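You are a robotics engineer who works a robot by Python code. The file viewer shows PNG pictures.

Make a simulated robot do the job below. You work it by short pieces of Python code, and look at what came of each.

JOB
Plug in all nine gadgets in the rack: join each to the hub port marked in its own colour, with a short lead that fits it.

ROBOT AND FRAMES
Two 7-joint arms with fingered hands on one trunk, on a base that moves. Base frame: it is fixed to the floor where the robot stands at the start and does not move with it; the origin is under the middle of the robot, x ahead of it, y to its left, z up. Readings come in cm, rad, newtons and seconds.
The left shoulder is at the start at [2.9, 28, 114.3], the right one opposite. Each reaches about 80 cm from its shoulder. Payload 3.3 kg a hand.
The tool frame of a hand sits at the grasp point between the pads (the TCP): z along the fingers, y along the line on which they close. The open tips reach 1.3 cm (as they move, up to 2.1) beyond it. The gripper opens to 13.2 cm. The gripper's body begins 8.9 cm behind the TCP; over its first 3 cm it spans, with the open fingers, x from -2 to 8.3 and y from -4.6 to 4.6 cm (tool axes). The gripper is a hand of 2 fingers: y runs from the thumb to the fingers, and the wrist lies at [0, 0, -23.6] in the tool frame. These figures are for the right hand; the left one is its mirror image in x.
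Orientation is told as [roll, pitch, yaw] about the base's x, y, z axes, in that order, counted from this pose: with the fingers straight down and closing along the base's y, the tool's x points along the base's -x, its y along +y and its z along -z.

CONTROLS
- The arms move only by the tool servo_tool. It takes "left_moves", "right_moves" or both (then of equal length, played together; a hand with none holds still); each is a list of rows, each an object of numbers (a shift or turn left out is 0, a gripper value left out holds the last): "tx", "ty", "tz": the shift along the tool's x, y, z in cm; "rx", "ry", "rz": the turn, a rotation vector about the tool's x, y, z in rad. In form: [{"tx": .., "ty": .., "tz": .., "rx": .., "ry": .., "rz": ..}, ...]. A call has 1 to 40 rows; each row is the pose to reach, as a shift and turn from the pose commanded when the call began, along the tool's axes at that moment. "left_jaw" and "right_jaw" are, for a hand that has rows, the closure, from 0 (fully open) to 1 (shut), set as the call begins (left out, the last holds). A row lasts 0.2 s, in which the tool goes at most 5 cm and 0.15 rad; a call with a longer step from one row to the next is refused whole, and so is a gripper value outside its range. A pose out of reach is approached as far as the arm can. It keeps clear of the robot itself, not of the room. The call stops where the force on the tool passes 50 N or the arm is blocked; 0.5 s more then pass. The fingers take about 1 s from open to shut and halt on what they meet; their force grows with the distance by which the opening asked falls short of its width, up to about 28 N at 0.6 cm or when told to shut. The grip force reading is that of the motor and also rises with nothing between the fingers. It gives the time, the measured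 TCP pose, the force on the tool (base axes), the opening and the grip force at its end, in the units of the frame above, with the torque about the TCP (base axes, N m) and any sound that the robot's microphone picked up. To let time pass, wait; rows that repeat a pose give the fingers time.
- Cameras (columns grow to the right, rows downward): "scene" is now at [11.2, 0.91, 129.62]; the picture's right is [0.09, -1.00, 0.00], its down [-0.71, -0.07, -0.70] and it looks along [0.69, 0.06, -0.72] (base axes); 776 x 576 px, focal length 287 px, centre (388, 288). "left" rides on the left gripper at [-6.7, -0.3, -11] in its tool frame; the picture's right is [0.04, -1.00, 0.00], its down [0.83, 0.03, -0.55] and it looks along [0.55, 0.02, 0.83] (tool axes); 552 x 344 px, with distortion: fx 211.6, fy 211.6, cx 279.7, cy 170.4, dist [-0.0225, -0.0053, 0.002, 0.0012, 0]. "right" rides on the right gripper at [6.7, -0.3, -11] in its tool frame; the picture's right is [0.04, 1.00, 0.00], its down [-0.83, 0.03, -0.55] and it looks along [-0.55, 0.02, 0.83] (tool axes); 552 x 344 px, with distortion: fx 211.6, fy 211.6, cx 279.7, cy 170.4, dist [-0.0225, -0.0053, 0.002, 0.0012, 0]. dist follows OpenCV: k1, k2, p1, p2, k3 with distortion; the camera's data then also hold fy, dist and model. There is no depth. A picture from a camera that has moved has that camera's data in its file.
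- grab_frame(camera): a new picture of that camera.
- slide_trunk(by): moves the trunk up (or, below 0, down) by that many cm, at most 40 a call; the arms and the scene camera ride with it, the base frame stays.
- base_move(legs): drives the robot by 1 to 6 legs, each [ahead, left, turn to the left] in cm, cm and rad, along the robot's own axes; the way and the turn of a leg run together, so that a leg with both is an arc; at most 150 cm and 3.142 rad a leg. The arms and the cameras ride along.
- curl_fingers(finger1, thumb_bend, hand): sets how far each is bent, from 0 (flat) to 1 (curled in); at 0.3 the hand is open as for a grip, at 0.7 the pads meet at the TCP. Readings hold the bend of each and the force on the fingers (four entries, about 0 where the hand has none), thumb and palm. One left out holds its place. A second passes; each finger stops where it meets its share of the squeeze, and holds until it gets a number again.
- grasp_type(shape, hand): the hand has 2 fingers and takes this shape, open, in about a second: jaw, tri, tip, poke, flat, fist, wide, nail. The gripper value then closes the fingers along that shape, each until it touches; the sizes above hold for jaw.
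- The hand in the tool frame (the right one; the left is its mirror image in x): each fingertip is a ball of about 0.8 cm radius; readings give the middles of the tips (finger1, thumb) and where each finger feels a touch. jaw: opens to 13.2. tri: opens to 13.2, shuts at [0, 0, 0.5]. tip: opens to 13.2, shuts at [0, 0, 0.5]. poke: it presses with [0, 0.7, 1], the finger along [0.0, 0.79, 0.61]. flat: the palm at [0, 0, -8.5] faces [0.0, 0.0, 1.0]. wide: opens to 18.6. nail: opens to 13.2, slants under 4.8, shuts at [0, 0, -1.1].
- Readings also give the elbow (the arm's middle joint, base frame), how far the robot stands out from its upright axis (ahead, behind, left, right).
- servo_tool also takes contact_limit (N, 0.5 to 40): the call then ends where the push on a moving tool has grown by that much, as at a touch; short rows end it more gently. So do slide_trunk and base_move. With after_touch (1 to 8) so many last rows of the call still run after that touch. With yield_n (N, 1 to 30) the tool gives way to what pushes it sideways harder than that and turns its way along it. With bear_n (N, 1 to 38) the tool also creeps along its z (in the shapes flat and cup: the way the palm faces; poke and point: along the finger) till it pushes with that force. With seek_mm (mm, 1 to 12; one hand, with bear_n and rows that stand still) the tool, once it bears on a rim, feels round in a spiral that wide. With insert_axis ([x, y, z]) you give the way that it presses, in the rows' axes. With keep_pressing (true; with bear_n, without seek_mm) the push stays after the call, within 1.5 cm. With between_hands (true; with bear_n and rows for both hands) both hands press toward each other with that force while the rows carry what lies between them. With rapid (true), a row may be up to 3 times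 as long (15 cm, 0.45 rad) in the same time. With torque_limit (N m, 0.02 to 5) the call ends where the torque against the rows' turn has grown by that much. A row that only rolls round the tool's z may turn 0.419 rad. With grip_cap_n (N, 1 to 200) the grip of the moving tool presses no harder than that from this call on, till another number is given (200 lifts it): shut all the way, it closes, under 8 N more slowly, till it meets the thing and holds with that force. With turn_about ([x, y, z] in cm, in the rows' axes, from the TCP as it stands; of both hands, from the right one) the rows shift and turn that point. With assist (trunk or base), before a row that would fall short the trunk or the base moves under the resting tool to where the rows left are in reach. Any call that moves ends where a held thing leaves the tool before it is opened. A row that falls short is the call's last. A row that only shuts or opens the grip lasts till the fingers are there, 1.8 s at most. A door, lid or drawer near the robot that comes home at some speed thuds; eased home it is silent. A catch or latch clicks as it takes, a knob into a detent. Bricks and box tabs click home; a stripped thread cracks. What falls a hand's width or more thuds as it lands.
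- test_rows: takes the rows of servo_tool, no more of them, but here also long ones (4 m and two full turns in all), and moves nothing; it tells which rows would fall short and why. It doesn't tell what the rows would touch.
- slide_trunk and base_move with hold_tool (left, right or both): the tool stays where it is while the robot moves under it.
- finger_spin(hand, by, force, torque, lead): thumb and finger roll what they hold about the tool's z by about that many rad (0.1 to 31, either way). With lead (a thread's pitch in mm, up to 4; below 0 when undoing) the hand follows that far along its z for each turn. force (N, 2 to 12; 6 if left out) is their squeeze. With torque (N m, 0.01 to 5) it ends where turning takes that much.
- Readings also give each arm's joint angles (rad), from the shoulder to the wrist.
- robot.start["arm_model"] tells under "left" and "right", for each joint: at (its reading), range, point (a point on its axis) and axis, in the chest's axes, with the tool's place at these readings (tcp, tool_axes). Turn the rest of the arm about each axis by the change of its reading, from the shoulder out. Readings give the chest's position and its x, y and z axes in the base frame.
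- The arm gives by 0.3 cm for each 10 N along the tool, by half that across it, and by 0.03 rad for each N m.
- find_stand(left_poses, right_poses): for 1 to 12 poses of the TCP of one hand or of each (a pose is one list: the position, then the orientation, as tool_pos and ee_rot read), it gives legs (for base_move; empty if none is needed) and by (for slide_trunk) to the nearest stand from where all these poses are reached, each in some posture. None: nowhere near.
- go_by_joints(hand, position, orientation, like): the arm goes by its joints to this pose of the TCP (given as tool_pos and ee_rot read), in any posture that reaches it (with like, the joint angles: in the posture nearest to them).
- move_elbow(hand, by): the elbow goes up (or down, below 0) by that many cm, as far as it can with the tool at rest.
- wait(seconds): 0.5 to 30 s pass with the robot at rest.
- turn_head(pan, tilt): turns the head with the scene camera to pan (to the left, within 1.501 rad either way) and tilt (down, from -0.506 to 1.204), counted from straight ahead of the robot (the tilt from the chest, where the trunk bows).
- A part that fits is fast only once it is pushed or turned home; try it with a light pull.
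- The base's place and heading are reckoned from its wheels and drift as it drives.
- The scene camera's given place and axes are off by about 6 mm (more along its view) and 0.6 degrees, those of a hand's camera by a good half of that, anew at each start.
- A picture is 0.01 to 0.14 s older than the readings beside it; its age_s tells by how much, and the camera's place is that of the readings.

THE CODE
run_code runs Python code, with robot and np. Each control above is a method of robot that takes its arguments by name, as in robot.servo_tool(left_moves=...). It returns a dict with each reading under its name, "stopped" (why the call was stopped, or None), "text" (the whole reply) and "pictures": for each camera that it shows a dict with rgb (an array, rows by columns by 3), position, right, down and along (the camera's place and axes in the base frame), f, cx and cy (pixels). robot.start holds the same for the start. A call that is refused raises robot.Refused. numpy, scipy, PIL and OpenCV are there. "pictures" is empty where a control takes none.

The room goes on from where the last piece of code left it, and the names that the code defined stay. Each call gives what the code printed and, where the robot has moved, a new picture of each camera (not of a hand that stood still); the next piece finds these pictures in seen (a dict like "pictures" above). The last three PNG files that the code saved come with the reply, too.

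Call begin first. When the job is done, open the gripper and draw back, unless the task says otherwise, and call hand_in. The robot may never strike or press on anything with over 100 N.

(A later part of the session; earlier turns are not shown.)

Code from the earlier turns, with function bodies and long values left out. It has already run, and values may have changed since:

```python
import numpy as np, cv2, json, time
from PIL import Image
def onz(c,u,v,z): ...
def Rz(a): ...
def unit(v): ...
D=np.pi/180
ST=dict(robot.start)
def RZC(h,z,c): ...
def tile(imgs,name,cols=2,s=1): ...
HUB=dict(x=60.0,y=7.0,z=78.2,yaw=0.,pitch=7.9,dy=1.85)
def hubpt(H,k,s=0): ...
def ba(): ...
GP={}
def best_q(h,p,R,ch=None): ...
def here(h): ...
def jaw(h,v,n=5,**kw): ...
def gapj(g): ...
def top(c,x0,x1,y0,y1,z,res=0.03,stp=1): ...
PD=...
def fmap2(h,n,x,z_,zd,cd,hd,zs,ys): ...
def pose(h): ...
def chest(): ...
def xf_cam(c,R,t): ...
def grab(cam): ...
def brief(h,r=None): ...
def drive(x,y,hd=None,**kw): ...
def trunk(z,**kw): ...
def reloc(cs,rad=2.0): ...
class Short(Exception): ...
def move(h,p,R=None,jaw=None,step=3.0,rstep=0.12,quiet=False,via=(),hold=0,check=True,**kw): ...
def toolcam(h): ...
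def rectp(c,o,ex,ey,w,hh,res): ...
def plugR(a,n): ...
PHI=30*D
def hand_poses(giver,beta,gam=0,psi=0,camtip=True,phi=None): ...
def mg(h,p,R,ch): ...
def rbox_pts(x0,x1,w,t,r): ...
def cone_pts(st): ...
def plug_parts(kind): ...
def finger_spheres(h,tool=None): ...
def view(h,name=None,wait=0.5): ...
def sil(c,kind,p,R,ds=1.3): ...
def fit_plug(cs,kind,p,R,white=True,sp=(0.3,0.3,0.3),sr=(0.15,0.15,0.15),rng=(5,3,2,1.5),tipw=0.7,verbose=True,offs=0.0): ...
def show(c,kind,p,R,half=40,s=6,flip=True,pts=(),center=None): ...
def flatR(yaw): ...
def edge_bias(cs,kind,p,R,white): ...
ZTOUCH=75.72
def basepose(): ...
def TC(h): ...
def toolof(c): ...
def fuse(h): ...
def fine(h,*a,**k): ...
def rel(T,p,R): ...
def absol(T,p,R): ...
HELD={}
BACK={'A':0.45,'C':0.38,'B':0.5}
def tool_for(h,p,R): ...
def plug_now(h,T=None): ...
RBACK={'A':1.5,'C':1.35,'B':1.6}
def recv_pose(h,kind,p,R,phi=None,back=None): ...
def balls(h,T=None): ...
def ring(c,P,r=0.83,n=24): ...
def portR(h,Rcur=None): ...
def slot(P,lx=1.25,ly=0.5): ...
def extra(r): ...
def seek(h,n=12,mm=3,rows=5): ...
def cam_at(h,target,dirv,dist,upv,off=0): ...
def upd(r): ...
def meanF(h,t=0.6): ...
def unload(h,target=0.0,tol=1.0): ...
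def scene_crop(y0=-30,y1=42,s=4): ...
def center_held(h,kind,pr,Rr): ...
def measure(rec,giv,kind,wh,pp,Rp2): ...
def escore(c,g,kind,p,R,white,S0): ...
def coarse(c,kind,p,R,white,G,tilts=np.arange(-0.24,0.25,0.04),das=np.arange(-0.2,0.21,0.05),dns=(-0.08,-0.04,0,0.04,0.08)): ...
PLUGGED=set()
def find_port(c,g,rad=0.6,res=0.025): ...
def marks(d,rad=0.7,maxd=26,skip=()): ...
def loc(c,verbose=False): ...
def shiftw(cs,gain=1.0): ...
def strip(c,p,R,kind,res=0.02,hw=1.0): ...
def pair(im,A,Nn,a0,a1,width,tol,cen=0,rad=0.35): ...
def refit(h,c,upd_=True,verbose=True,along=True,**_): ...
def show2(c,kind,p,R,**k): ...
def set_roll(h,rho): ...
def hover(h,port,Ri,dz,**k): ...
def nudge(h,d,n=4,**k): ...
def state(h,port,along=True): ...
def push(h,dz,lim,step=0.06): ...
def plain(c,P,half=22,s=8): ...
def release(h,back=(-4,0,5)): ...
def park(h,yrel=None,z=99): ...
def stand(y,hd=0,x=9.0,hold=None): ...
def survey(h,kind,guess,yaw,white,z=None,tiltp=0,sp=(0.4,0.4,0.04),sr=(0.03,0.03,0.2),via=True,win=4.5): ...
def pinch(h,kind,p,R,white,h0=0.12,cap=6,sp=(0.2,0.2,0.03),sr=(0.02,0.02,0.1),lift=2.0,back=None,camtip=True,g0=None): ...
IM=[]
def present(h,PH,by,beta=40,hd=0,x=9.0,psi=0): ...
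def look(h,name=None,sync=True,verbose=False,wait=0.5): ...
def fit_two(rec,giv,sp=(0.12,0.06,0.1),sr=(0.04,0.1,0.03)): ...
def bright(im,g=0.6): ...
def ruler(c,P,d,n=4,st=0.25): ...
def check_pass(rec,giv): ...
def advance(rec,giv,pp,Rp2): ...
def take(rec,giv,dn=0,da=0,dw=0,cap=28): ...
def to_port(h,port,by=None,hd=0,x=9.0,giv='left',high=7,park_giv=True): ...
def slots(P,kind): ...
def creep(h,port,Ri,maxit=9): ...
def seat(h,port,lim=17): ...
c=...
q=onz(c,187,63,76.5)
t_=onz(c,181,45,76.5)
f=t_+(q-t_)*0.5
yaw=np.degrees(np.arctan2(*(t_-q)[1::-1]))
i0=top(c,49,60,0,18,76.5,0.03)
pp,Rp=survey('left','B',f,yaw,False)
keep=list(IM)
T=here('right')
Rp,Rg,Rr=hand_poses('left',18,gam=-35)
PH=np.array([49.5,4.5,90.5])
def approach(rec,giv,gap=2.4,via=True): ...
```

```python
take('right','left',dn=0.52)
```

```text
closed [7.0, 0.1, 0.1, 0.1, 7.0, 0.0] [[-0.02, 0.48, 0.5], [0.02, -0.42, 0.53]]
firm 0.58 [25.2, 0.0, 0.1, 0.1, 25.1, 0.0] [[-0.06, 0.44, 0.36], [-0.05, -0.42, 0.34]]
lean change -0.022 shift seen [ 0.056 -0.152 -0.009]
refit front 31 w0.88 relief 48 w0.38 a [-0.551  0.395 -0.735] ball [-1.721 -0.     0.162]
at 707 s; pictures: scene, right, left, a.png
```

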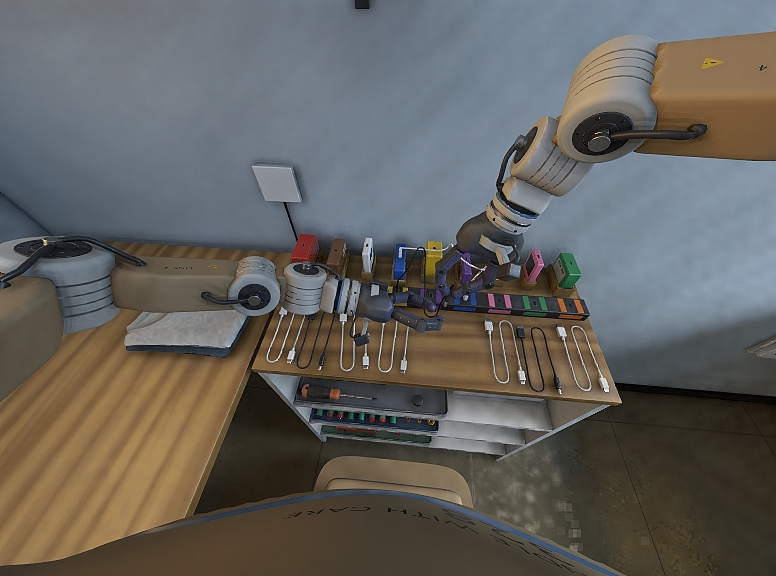

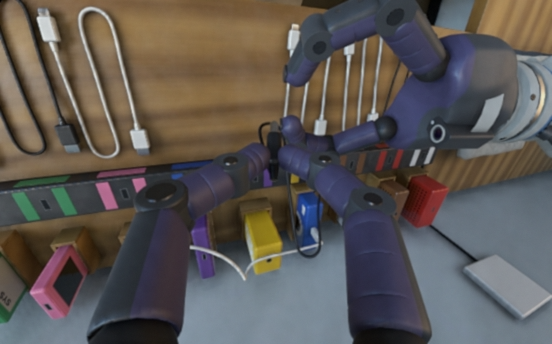

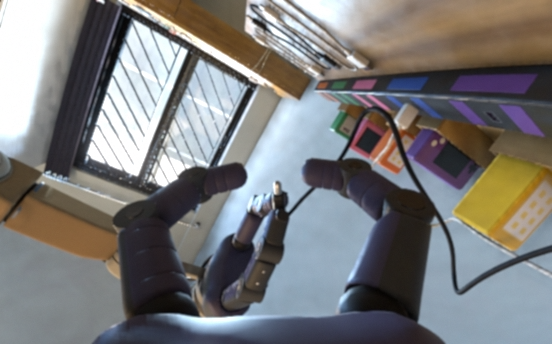

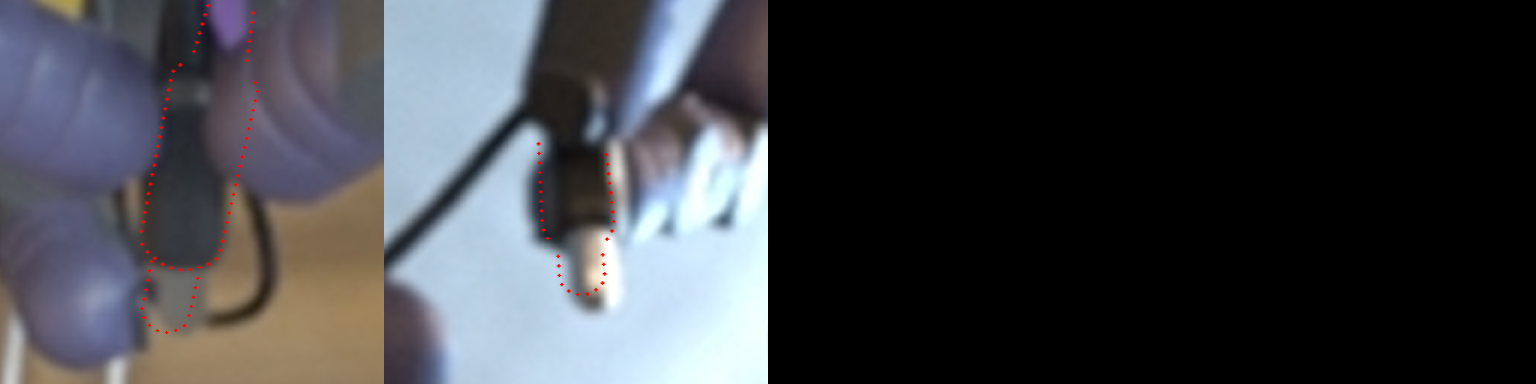

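```python
def nominal(h,back=None,phi=None):
    kind,pr,Rr_,wh=HELD[h]; sg=1 if h=='right' else -1
    a=unit(Rr_[:,0]*[1,0,1]) if phi is None else np.array([sg*np.sin(phi),0,np.cos(phi)])
    HELD[h]=(kind,np.array([0,0,0.5])+(back or RBACK[kind])*a,plugR(a,(0,np.sign(Rr_[1,2]),0)),wh)
_pair=pair
def pair(im,A,Nn,a0,a1,width,tol,cen=0,rad=None): return _pair(im,A,Nn,a0,a1,width,tol,cen,rad or (0.17 if width<0.55 else 0.3))
nominal('right',1.7,PHI)
T=here('left'); move('left',T[0]+[-3,7,3],None,step=2.5,quiet=True,contact_limit=3); park('left')
port=GP['yellow']; Ri=portR('right'); L=PD['B']['l']; SKIP={'yellow'}
move('right',*tool_for('right',port+[-6,0,5],Ri),step=1.5,rstep=0.1,quiet=True); c0=look('right')
move('right',*tool_for('right',port+[-2,0,3.5],Ri),step=1,quiet=True); c=look('right',verbose=True); p3,R3=refit('right',c)
tile([bright(show2(c,'B',p3,R3,s=5,half=45,pts=slots(port,'B'),center=port+[0,0,2.5]),0.75),top(c0,64,71,3,10,86.0,0.0156),top(c,64,71,3,10,86.0,0.0156)],'a.png',3)
```

```text
loc 2 [-0.111  0.146  0.026 -0.002  0.     0.004] res [0.2 0.2]
refit front 85 w0.88 relief 121 w0.46 a [-0.003 -0.032 -0.999] ball [-1.705  0.    -0.083]
at 720 s; pictures: scene, right, left, a.png
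```

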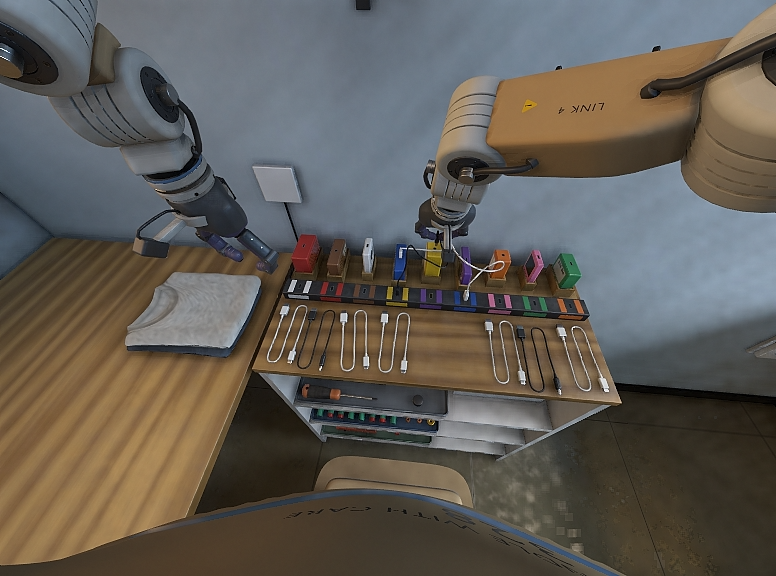

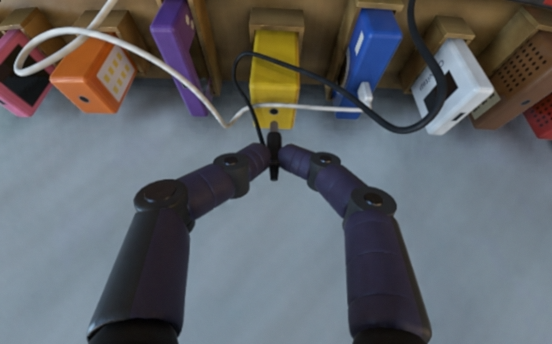

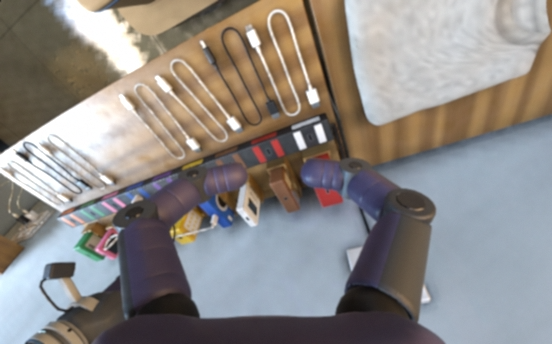

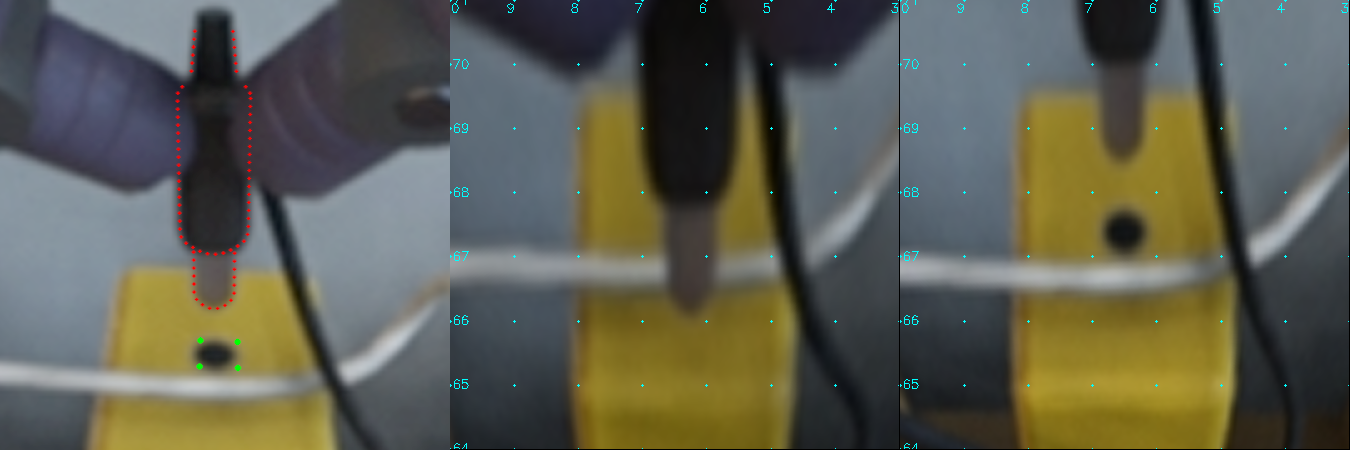

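```python
SKIP=set()
move('right',*tool_for('right',port+[0,0,L+1.2],Ri),step=1.0,contact_limit=3,quiet=True)
c=look('right',verbose=True); refit('right',c)
creep('right',port,Ri)
```

```text
loc 3 [-0.066  0.06   0.176 -0.001 -0.     0.003] res [0.2 0.1 0.1]
refit front 86 w0.88 relief 115 w0.46 a [ 0.002 -0.002 -1.   ] ball [-1.712  0.    -0.084]
tip-port [0.053 0.01  0.464] tilt 0.006 F [-0.16, -0.07, -0.01] nm 3
tip-port [ 0.004 -0.067  0.344] tilt 0.007 F [-0.33, 0.45, 0.01] nm 3
tip-port [ 0.044 -0.009  0.171] tilt 0.004 F [-0.14, 0.0, 0.02] nm 3
tip-port [0.06  0.024 0.081] tilt 0.010 F [-0.7, 0.08, 0.36] nm 3
tip-port [ 0.019  0.028 -0.057] tilt 0.004 F [-0.11, -0.07, 1.95] nm 3
at 730 s; pictures: scene, right, a.png
```

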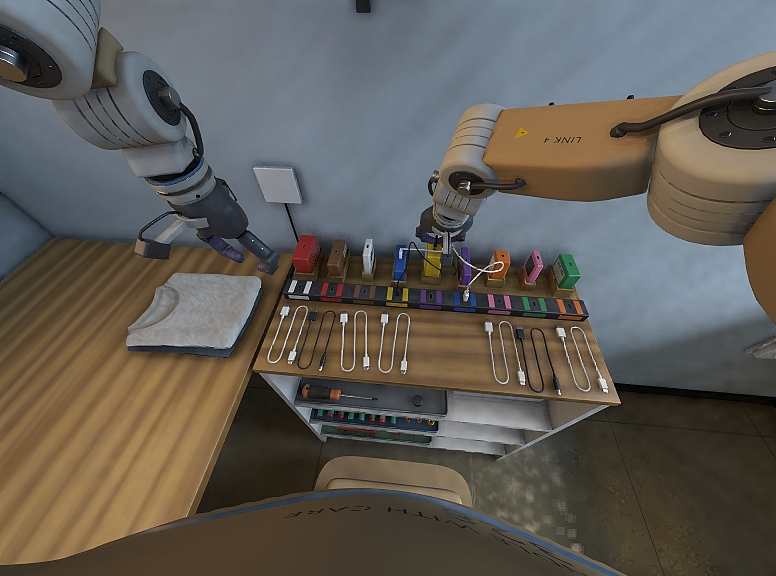

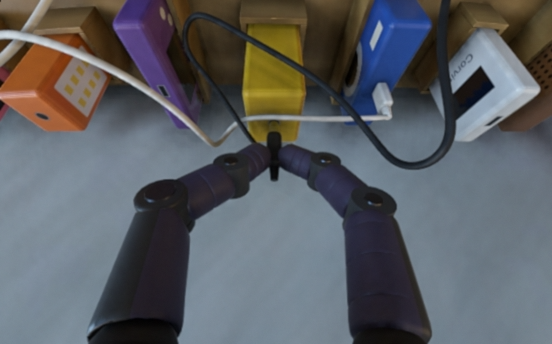

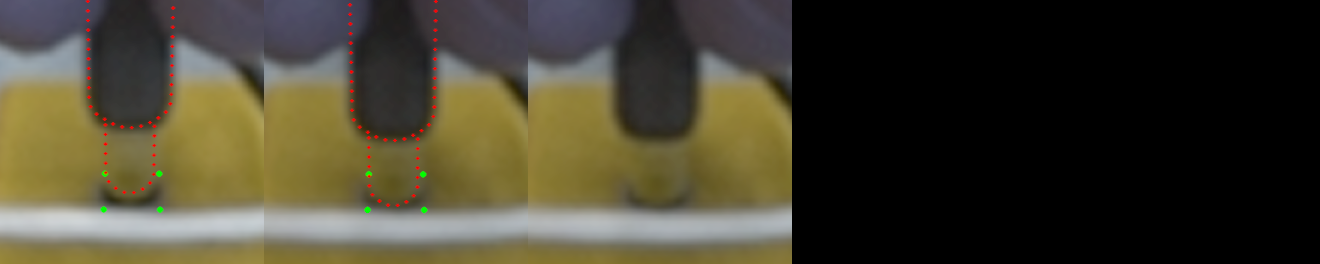

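```python
SKIP={'yellow'}
if seat('right',port):
    release('right'); PLUGGED.add('yellow'); c=look('right'); IM.append(bright(show2(c,'B',port,Ri,s=4,half=33),0.7)); tile(IM,'a.png',4)
```

```text
right pos [67.33  6.1  88.52] rot [ 0.042 -0.52  -0.031] F [-0.3, 0.2, 1.6] gap 0.7 grip 28.7 q [ 1.77 -0.13 -2.1   1.01 -0.96 -0.05  1.24] | stop: stopped in row 12 (right hand): the force on the tool changed by as much as was asked; the commanded pose now lies on the row's line, as far along as the tool got
[] stop [-0.3, 0.2, 1.6]
tip-port [ 0.047 -0.011 -0.38 ] tilt -0.008 F [-0.06, 0.56, 2.35] nm 3
['heard: snap'] end [-1.4, 0.1, 16.8]
tip-port [ 0.092  0.048 -1.063] tilt -0.014 F [-1.91, -0.82, 17.07] nm 3
SNAP
right pos [61.3   6.22 94.77] rot [ 0.043 -0.522 -0.028] F [-0.1, 0.8, -0.4] gap 2.31 grip 0.0 q [ 1.94 -0.01 -1.93  1.44 -1.16 -0.14  1.48] | stop: None
at 749 s; pictures: scene, right, a.png
```

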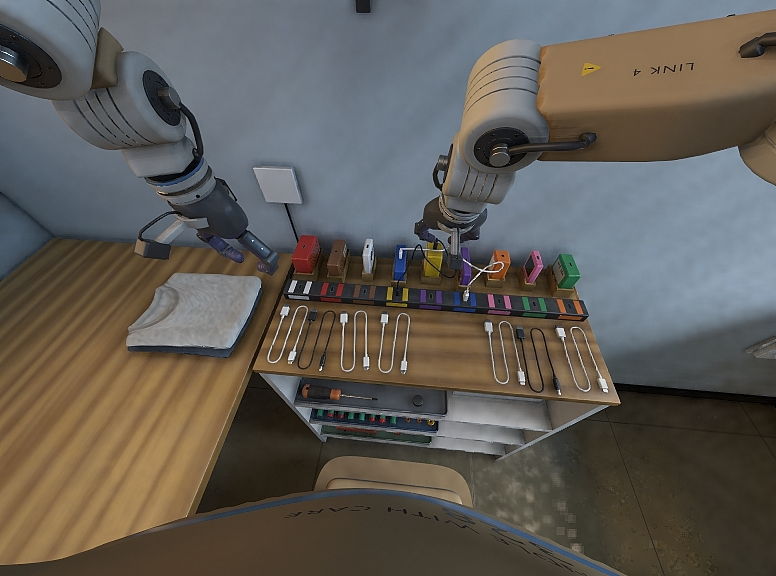

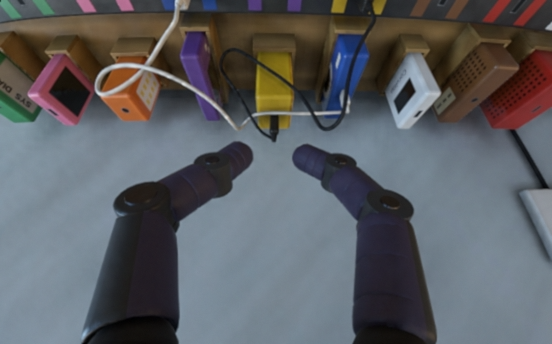

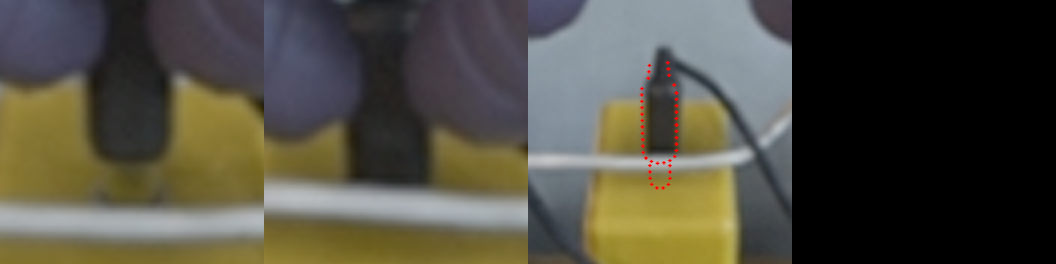

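```python
SKIP=set()
park('right'); stand(7)
pp,Rp=survey('left','A',(54.8,16.45),0,True)
```

```text
base [ 9.04   7.013 -0.005] None
drift [0. 0. 0.] 0
left pos [54.24 16.35 79.64] rot [ 0.002  0.002 -0.002] F [0.3, 0.4, -0.5] gap 2.13 grip 0.0 q [ 1.71 -0.1  -2.25  1.12 -0.98  0.38 -1.84] | stop: None
fit A p [54.864 16.675 76.418] a [ 1.    -0.004  0.018] n [-0.018 -0.004  1.   ] d [ 0.064  0.225 -0.007  0.004 -0.018 -0.004] pts [87] rms 0.26 offs
at 765 s; pictures: scene, right, left, a.png
```

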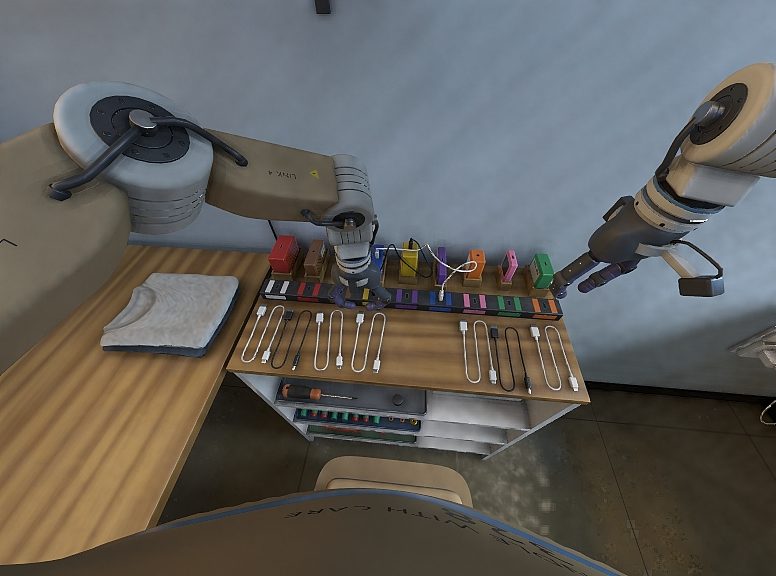

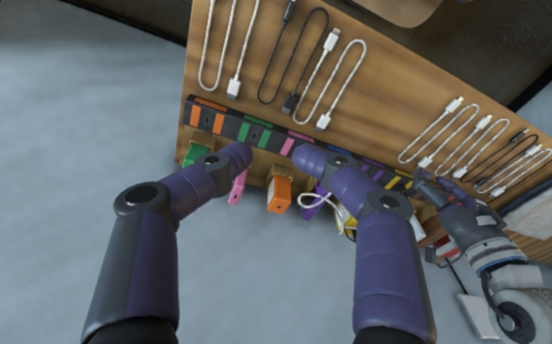

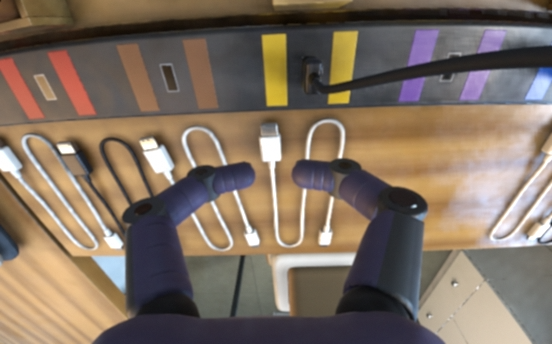

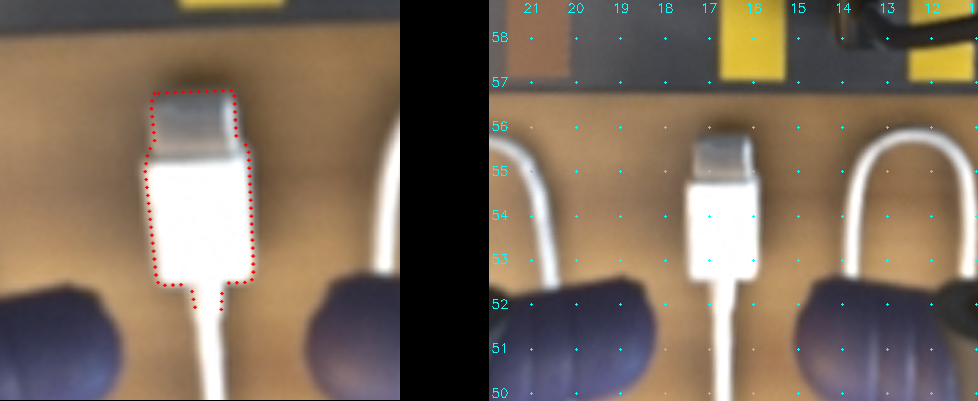

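```python
def pinch(h,kind,p,R,white,h0=0.12,cap=6,sp=(0.2,0.2,0.03),sr=(0.02,0.02,0.1),lift=2.0,back=None,camtip=True,g0=None):
    back=BACK[kind] if back is None else back
    def tgt(p,R):
        a=R[:,0]*[1,1,0]; G=p-back*R[:,0]; return G,RZC(h,(0,0,-1),a if camtip else -a)
    G,Rg=tgt(p,R); g0=g0 or PD[kind]['W']+0.55
    fine(h,(G[0],G[1],ZTOUCH+h0+1.0),Rg,step=1.0,jaw=gapj(g0),hold=2,quiet=True)
    c=look(h); p,R=fit_plug([c],kind,p,R,white,sp=sp,sr=sr,rng=(4,2,1.5),verbose=False)
    G,Rg=tgt(p,R)
    fine(h,(G[0],G[1],ZTOUCH+h0),Rg,via=[((G[0],G[1],ZTOUCH+h0+0.7),Rg)],step=0.15,contact_limit=1.5,quiet=True)
    c=look(h); p,R=fit_plug([c],kind,p,R,white,sp=sp,sr=sr,rng=(4,2,1.5),verbose=False); i1=show(c,kind,p,R,flip=False,s=4)
    pr=rel(c['T'],p,R); print('before closing',pr[0],'tcp z %.2f'%c['T'][0][2])
    jaw(h,1.0,n=6,grip_cap_n=cap,quiet=True)
    T=here(h); pr=list(center_held(h,kind,*pr))
    if kind=='B' and h+'_touch' in ST: pr[0][2]=0.5*(pr[0][2]+np.mean([t[2] for t in ST[h+'_touch']])+0.05) if np.mean([t[2] for t in ST[h+'_touch']])>-0.9 else -1.0
    fine(h,T[0]+[0,0,lift],None,step=0.6,quiet=True)
    c=look(h); p,R=fit_plug([c],kind,*absol(c['T'],*pr),white,sp=(0.15,0.05,0.04),sr=(0.04,0.06,0.03),rng=(4,2,1.5),verbose=False)
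    HELD[h]=(kind,*rel(c['T'],p,R),white); print('held',HELD[h][1],HELD[h][2][:,0],'gap',ST[h+'_finger_gap'],ST[h+'_finger forces'],ST.get(h+'_touch'))
    IM[:]=[i1,show(c,kind,p,R,flip=False,s=4)]; tile(IM,'a.png',3)
    if min(ST[h+'_finger forces'][0],ST[h+'_finger forces'][4])<2 or ST[h+'_finger_gap']<0.2: raise Exception('pinch failed')
def present(h,PH,by,beta=40,gam=0,hd=0,x=9.0,psi=0):
    Rp,Rg,Rr=hand_poses(h,beta,gam,psi); T=here(h); pt,Rt=tool_for(h,np.array(PH,float),Rp)
    d=(np.pi/2 if h=='left' else -np.pi/2)+psi*D-np.arctan2(*(plug_now(h)[1][:2,0][::-1])); d=(d+np.pi)%(2*np.pi)-np.pi
    if gam<0: d=d+(0.9 if h=='left' else -0.9)*(-gam/35)*0.5
    v1=T[0]+(pt-T[0])*[0.35,0.2,0.45]; v2=T[0]+(pt-T[0])*[0.8,0.6,0.85]
    move(h,pt,Rt,via=[(v1,T[1]),(v2,Rz(0.65*d)@T[1])],step=1.6,rstep=0.11,quiet=True)
    stand(by,hd,x,hold=h); brief(h)
def pass_over(PH,by,**k):
    keep=list(IM); present('left',PH,by,**k); approach('right','left'); advance('right','left',*plug_now('left')); tile(keep+IM,'a.png',4)
pinch('left','A',pp,Rp,True,h0=0.14)
pass_over((50,9,88),14.5)
```

```text
before closing [-0.41   0.016 -0.6  ] tcp z 75.81
held [-0.325 -0.104 -0.594] [-0.998 -0.008 -0.063] gap 1.28 [4.1, 0.0, 0.0, 0.0, 4.0, 0.0] [[0.0, 0.73, -1.03], [0.03, -0.8, -1.15]]
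base [ 8.949 14.322 -0.005] None
left pos [50.1   8.22 87.94] rot [-0.045  0.938  1.563] F [0.2, 0.2, 0.7] gap 1.04 grip 6.0 q [ 1.31  0.38 -1.53  1.6  -0.63  0.08 -0.45] | stop: None
ball mid in plug frame [-1.518 -0.051  0.028]
at 787 s; pictures: scene, right, left, a.png
```

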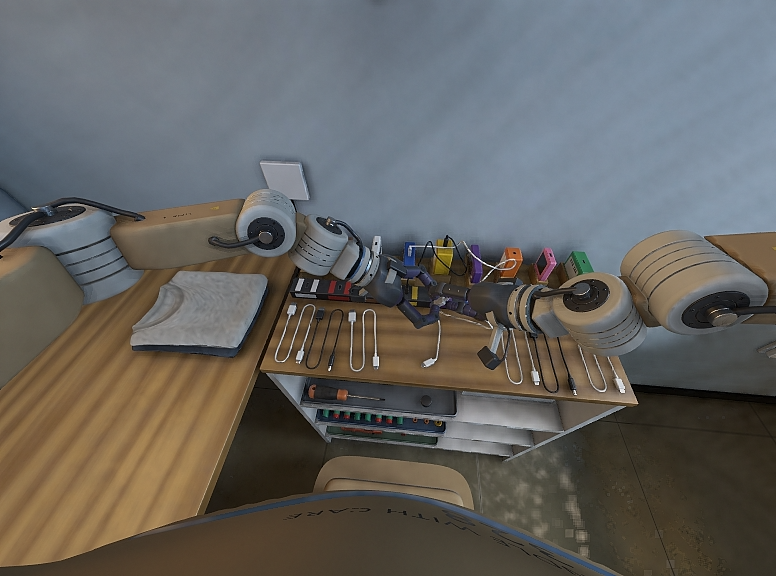

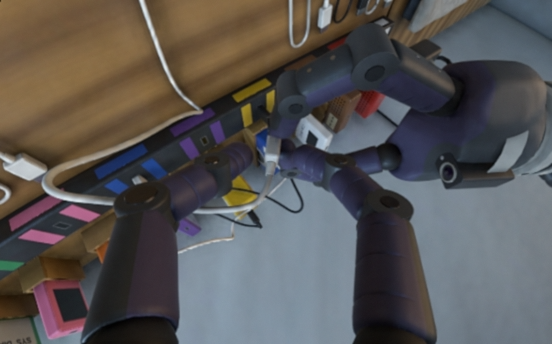

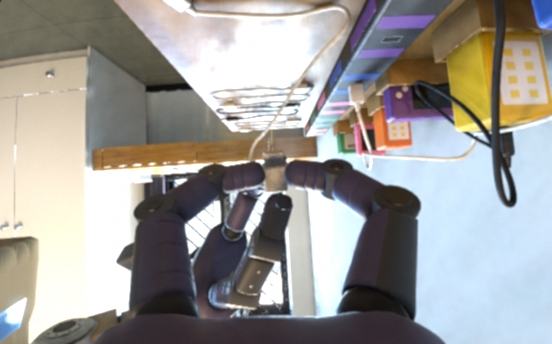

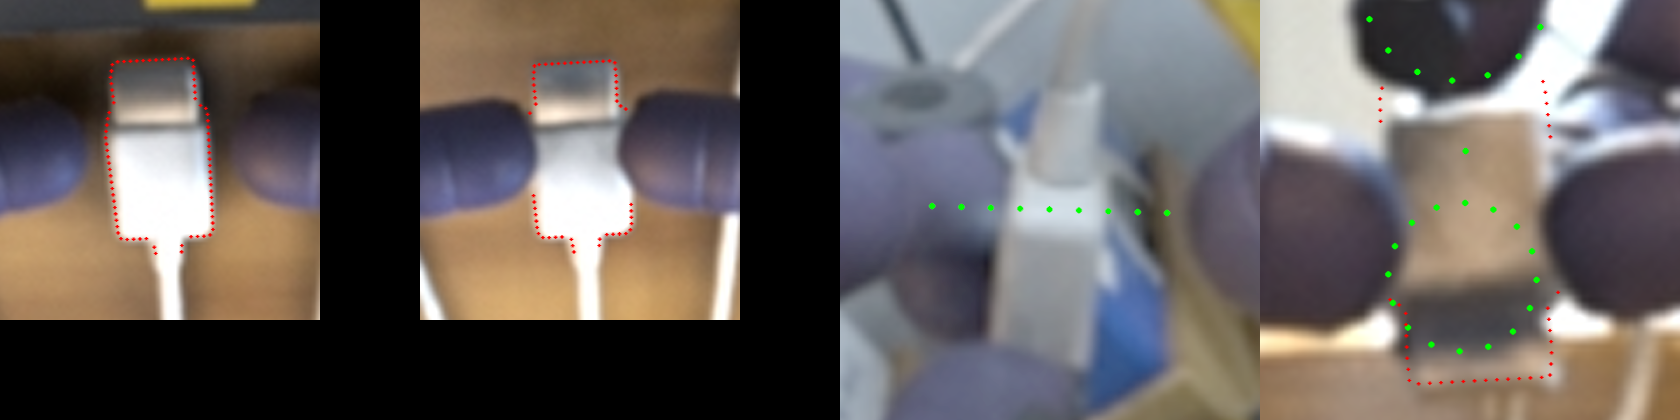

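```python
take('right','left',da=0.25,dw=-0.1)
port=hubpt(HUB,4); Ri=to_port('right',port)
```

```text
closed [7.1, 0.1, 0.0, 0.0, 6.9, 0.1] [[0.0, 0.52, 0.61], [-0.01, -0.44, 0.45]]
firm 0.44 [25.4, 0.0, 0.1, 0.0, 25.4, 0.0] [[0.01, 0.51, 0.43], [0.02, -0.32, 0.49]]
lean change -0.020 shift seen [-0.025  0.148 -0.004]
refit front 63 w0.91 relief 30 w0.52 a [ 0.03   0.639 -0.769] ball [-1.484  0.    -0.128]
refit front 100 w0.89 relief 24 w0.54 a [ 0.003 -0.016 -1.   ] ball [-1.513 -0.    -0.128]
tip-port [-0.132 -0.222  1.204] nm 1
at 810 s; pictures: scene, right, left, a.png
```

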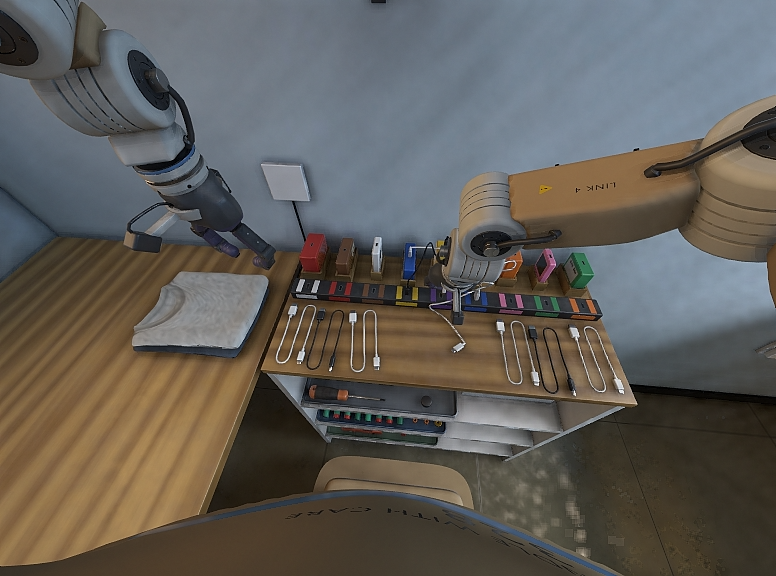

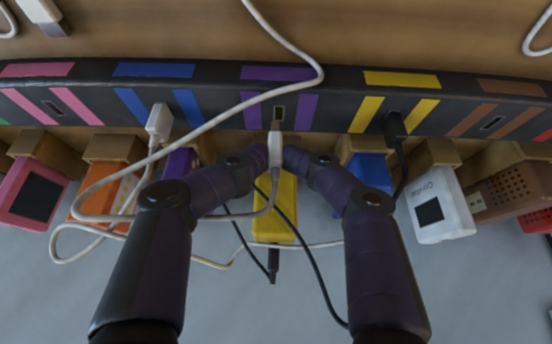

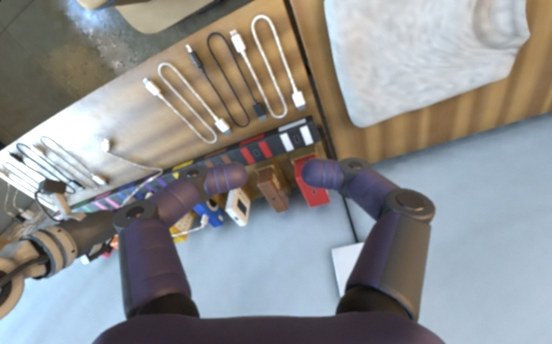

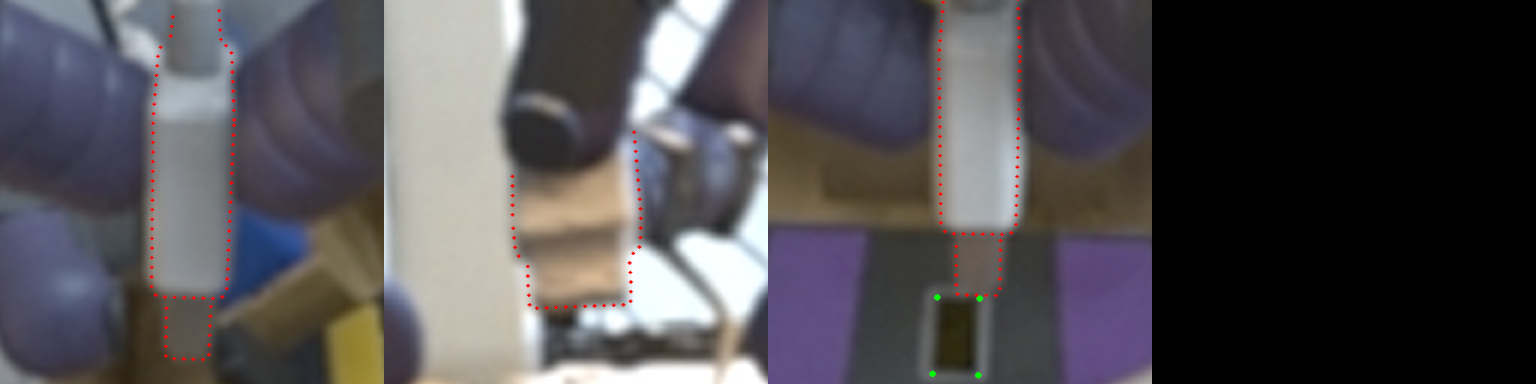

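```python
import inspect
set_roll('right',0.06); Ri=portR('right')
creep('right',port,Ri)
```

```text
tip-port [ 0.094 -0.013  0.608] tilt -0.000 F [0.19, -0.01, -0.24] nm 2
tip-port [-0.003  0.141  0.253] tilt 0.011 F [-0.09, 0.04, -0.02] nm 2
tip-port [-0.049 -0.035  0.154] tilt 0.008 F [0.25, 0.25, 0.43] nm 0
tip-port [-0.026 -0.031  0.101] tilt 0.001 F [0.38, -0.29, 0.18] nm 1
tip-port [ 0.066 -0.055 -0.049] tilt 0.004 F [0.15, 0.03, 0.05] nm 2
tip-port [-0.069  0.067 -0.155] tilt 0.056 F [0.67, 0.2, 1.47] nm 2
at 821 s; pictures: scene, right, a.png
```

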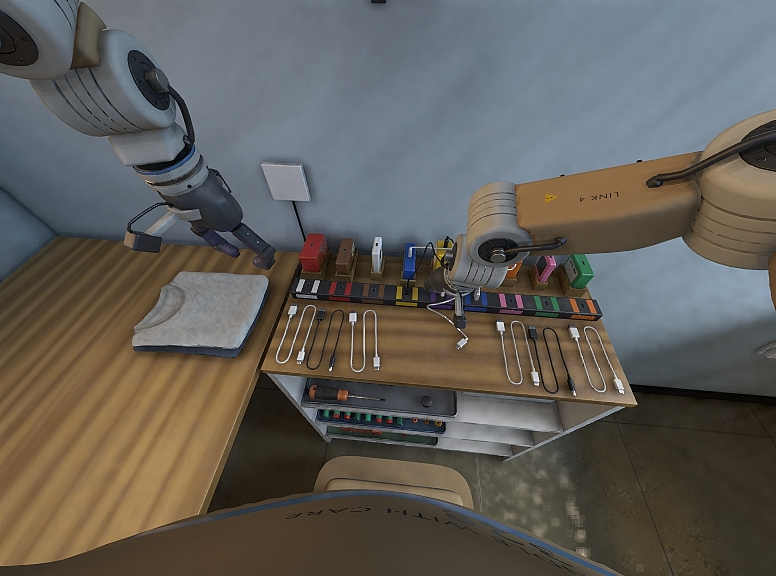

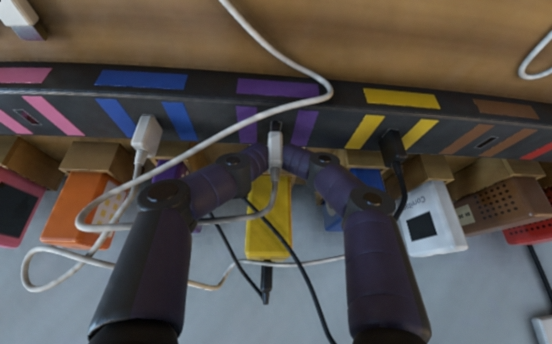

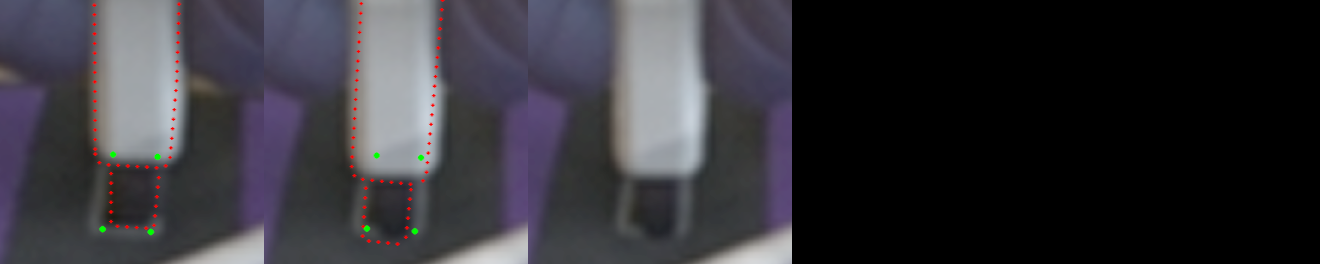

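```python
ok=seat('right',port)
print(ok)
```

```text
right pos [59.22  6.27 81.2 ] rot [ 0.021 -0.498  0.043] F [0.4, 0.4, 2.8] gap 0.47 grip 27.9 q [ 1.7   0.04 -2.07  1.5  -0.98 -0.37  1.4 ] | stop: stopped in row 7 (right hand): the force on the tool changed by as much as was asked; the commanded pose now lies on the row's line, as far along as the tool got
[] stop [0.4, 0.4, 2.8]
tip-port [ 0.038  0.005 -0.187] tilt 0.002 F [0.15, 0.3, 2.54] nm 2
right pos [59.43  6.26 81.03] rot [ 0.025 -0.507  0.04 ] F [-0.6, 0.1, 2.7] gap 0.52 grip 27.9 q [ 1.69  0.04 -2.07  1.49 -0.97 -0.38  1.39] | stop: stopped in row 15 (right hand): the force on the tool changed by as much as was asked; the commanded pose now lies on the row's line, as far along as the tool got
[] stop [-0.6, 0.1, 2.7]
[] end [-1.3, 1.4, 15.2]
tip-port [ 0.392  0.09  -0.888] tilt 0.059 F [-2.21, 0.19, 14.69] nm 0
NO SNAP
False
at 831 s; pictures: scene, right, a.png
```

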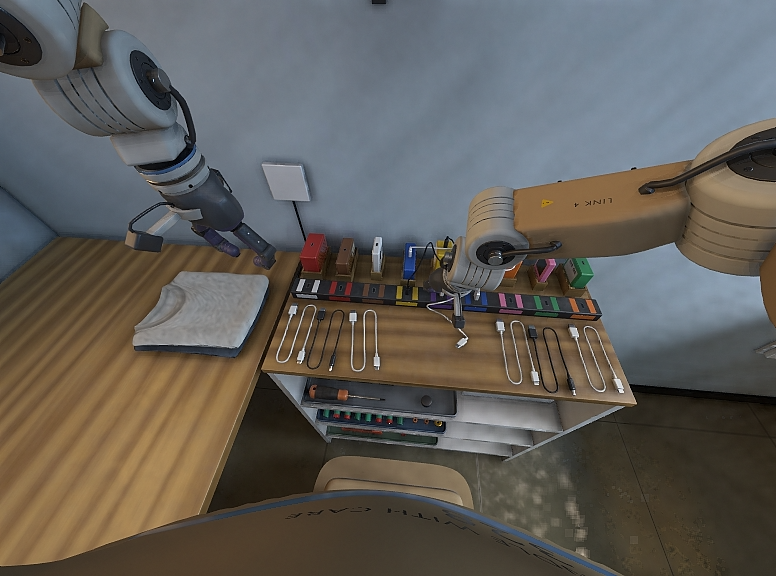

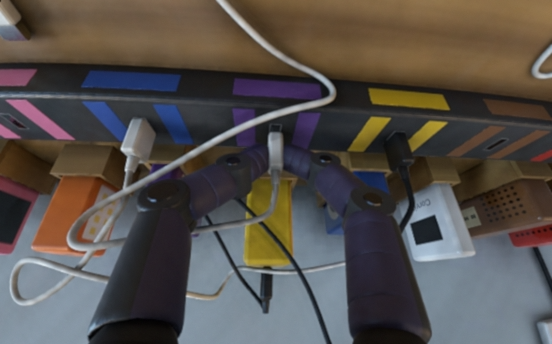

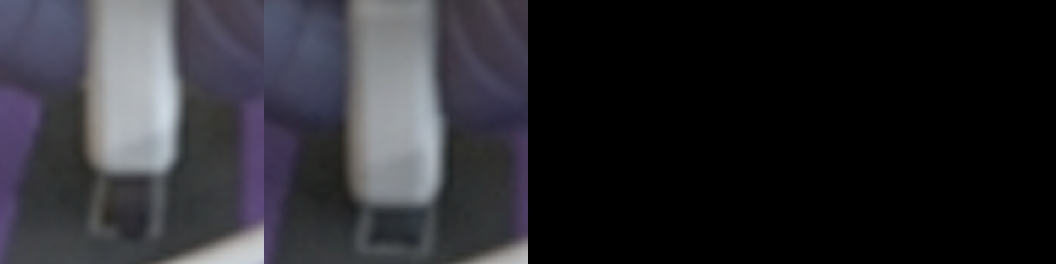

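```python
print(here('right')[0], pose('right')[0])
c0=look('right')
unload('right',1.0,1.0)
c1=look('right')
T=here('right'); fine('right',T[0]+[0,0,1.0],None,step=0.2)
c2=look('right'); p3,R3=refit('right',c2); print('tip-port',p3+0.9*R3[:,0]-port,c2['nm'])
tile([bright(plain(c,port+[0,0,1.0],30,7),0.65) for c in (c0,c1,c2)],'a.png',3)
```

```text
[59.651  6.279 80.572] [59.582  6.393 80.628]
right pos [59.45  6.39 81.77] rot [ 0.022 -0.507  0.04 ] F [-0.1, 0.4, -0.5] gap 0.52 grip 27.5 q [ 1.7   0.05 -2.05  1.5  -0.99 -0.38  1.39] | stop: None
refit front 92 w0.91 relief 25 w0.56 a [ 0.006  0.001 -1.   ] ball [-1.495  0.    -0.136]
tip-port [0.391 0.009 0.293] 2
at 837 s; pictures: scene, right, a.png
```

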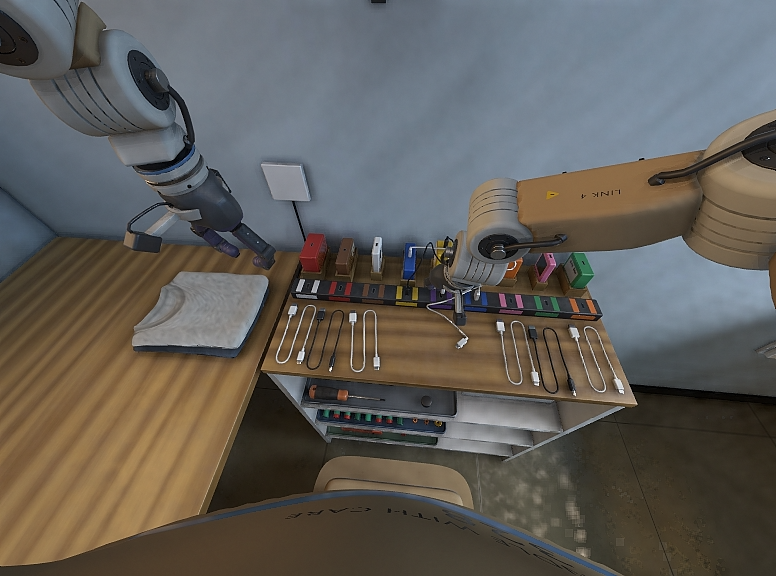

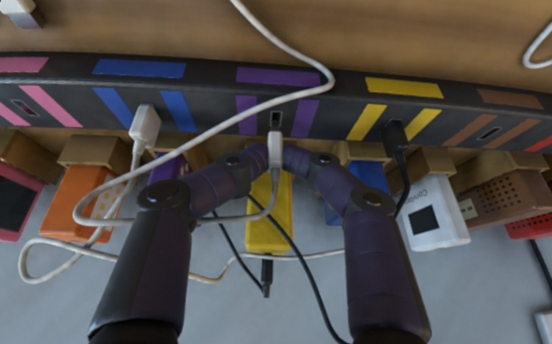

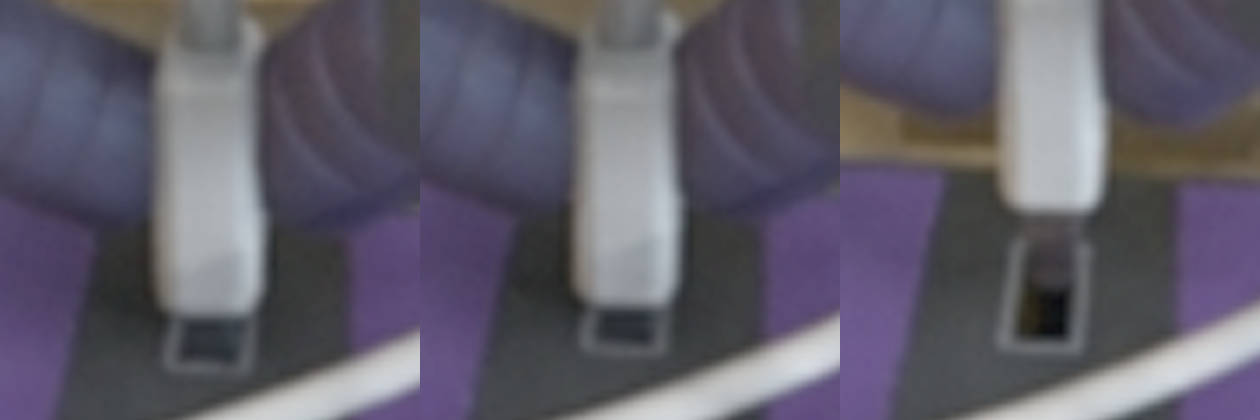

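```python
print(HELD['right'][1],HELD['right'][2][:,0],RBACK)
Ri=portR('right')
creep('right',port,Ri)
print(pose('right')[0], here('right')[0])
```

```text
[0.713 0.106 1.817] [ 0.481 -0.02   0.877] {'A': 1.5, 'C': 1.35, 'B': 1.6}
tip-port [0.013 0.032 0.663] tilt -0.010 F [-0.03, 0.36, -0.22] nm 2
tip-port [-0.107  0.107  0.402] tilt -0.002 F [-0.21, 0.14, 0.17] nm 0
tip-port [-0.11  -0.102  0.331] tilt -0.009 F [-0.01, 0.28, 0.24] nm 0
tip-port [-0.012  0.059  0.312] tilt -0.007 F [-0.15, -0.2, 0.23] nm 2
tip-port [0.036 0.052 0.168] tilt 0.004 F [0.33, 0.12, 0.04] nm 1
tip-port [ 0.051 -0.019 -0.044] tilt -0.009 F [-0.16, 0.13, -0.19] nm 2
tip-port [ 0.012 -0.025 -0.203] tilt -0.002 F [0.05, 0.17, 0.92] nm 0
right pos [59.3   6.33 81.25] rot [ 0.022 -0.507  0.051] F [-0.2, -0.1, 1.6] gap 0.52 grip 28.4 q [ 1.69  0.05 -2.05  1.51 -0.98 -0.39  1.39] | stop: stopped in row 4 (right hand): the force on the tool changed by as much as was asked; the commanded pose now lies on the row's line, as far along as the tool got
tip-port [-0.091  0.019 -0.143] tilt 0.009 F [0.36, 0.15, 2.6] nm 1
[59.073  6.24  81.238] [59.188  6.27  81.288]
at 850 s; pictures: scene, right, a.png
```

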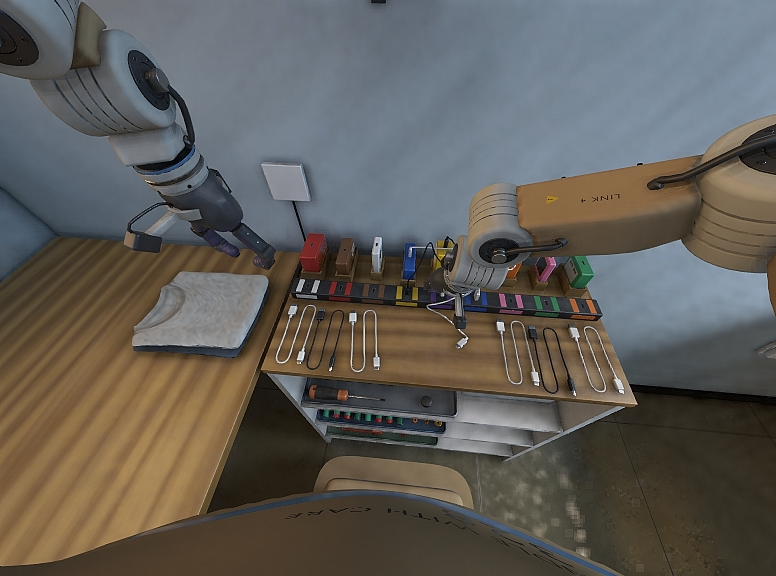

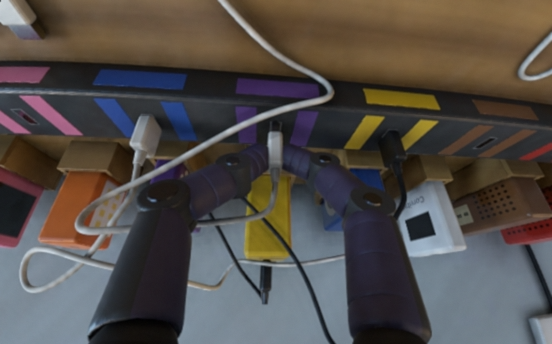

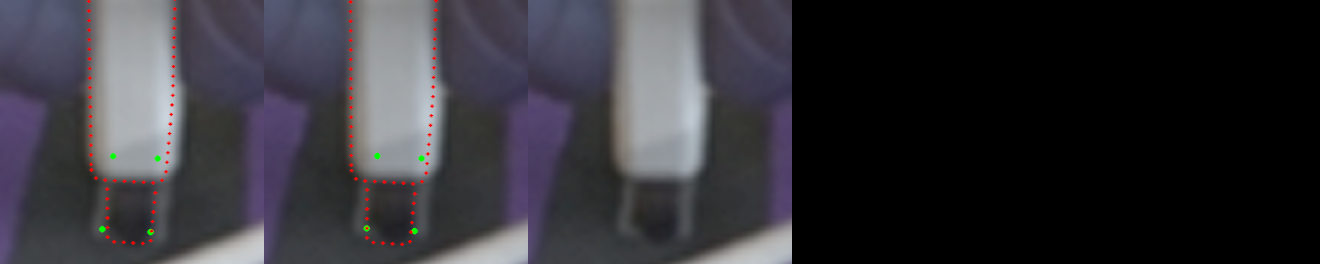

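```python
ims=[]
def snapv(h='right',along=False):
    c,p3,R3,e=state(h,port,along=along); ims.append(bright(plain(c,port+[0,0,0.8],22,6),0.7)); return e
nudge('right',np.array([0.17,0,0.15])); snapv()
push('right',0.35,3); snapv()
push('right',0.35,5); snapv()
tile(ims,'a.png',4)
```

```text
tip-port [0.187 0.094 0.04 ] tilt -0.007 F [0.01, -0.05, -0.2] nm 1
right pos [59.42  6.16 81.16] rot [ 0.022 -0.507  0.051] F [0.4, 1.7, 0.2] gap 0.51 grip 28.0 q [ 1.68  0.05 -2.05  1.5  -0.98 -0.39  1.37] | stop: stopped in row 6 (right hand): the force on the tool changed by as much as was asked; the commanded pose now lies on the row's line, as far along as the tool got
[] stop [0.4, 1.7, 0.2]
tip-port [ 0.2    0.045 -0.256] tilt 0.008 F [-0.29, 2.1, 0.28] nm 2
right pos [59.42  6.18 81.13] rot [ 0.022 -0.507  0.051] F [-0.3, 1.9, 1.6] gap 0.52 grip 28.3 q [ 1.68  0.05 -2.05  1.49 -0.98 -0.39  1.37] | stop: stopped in row 6 (right hand): the force on the tool changed by as much as was asked; the commanded pose now lies on the row's line, as far along as the tool got
[] stop [-0.3, 1.9, 1.6]
tip-port [ 0.204  0.041 -0.371] tilt 0.009 F [0.24, 2.1, 1.97] nm 2
at 857 s; pictures: scene, a.png
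```

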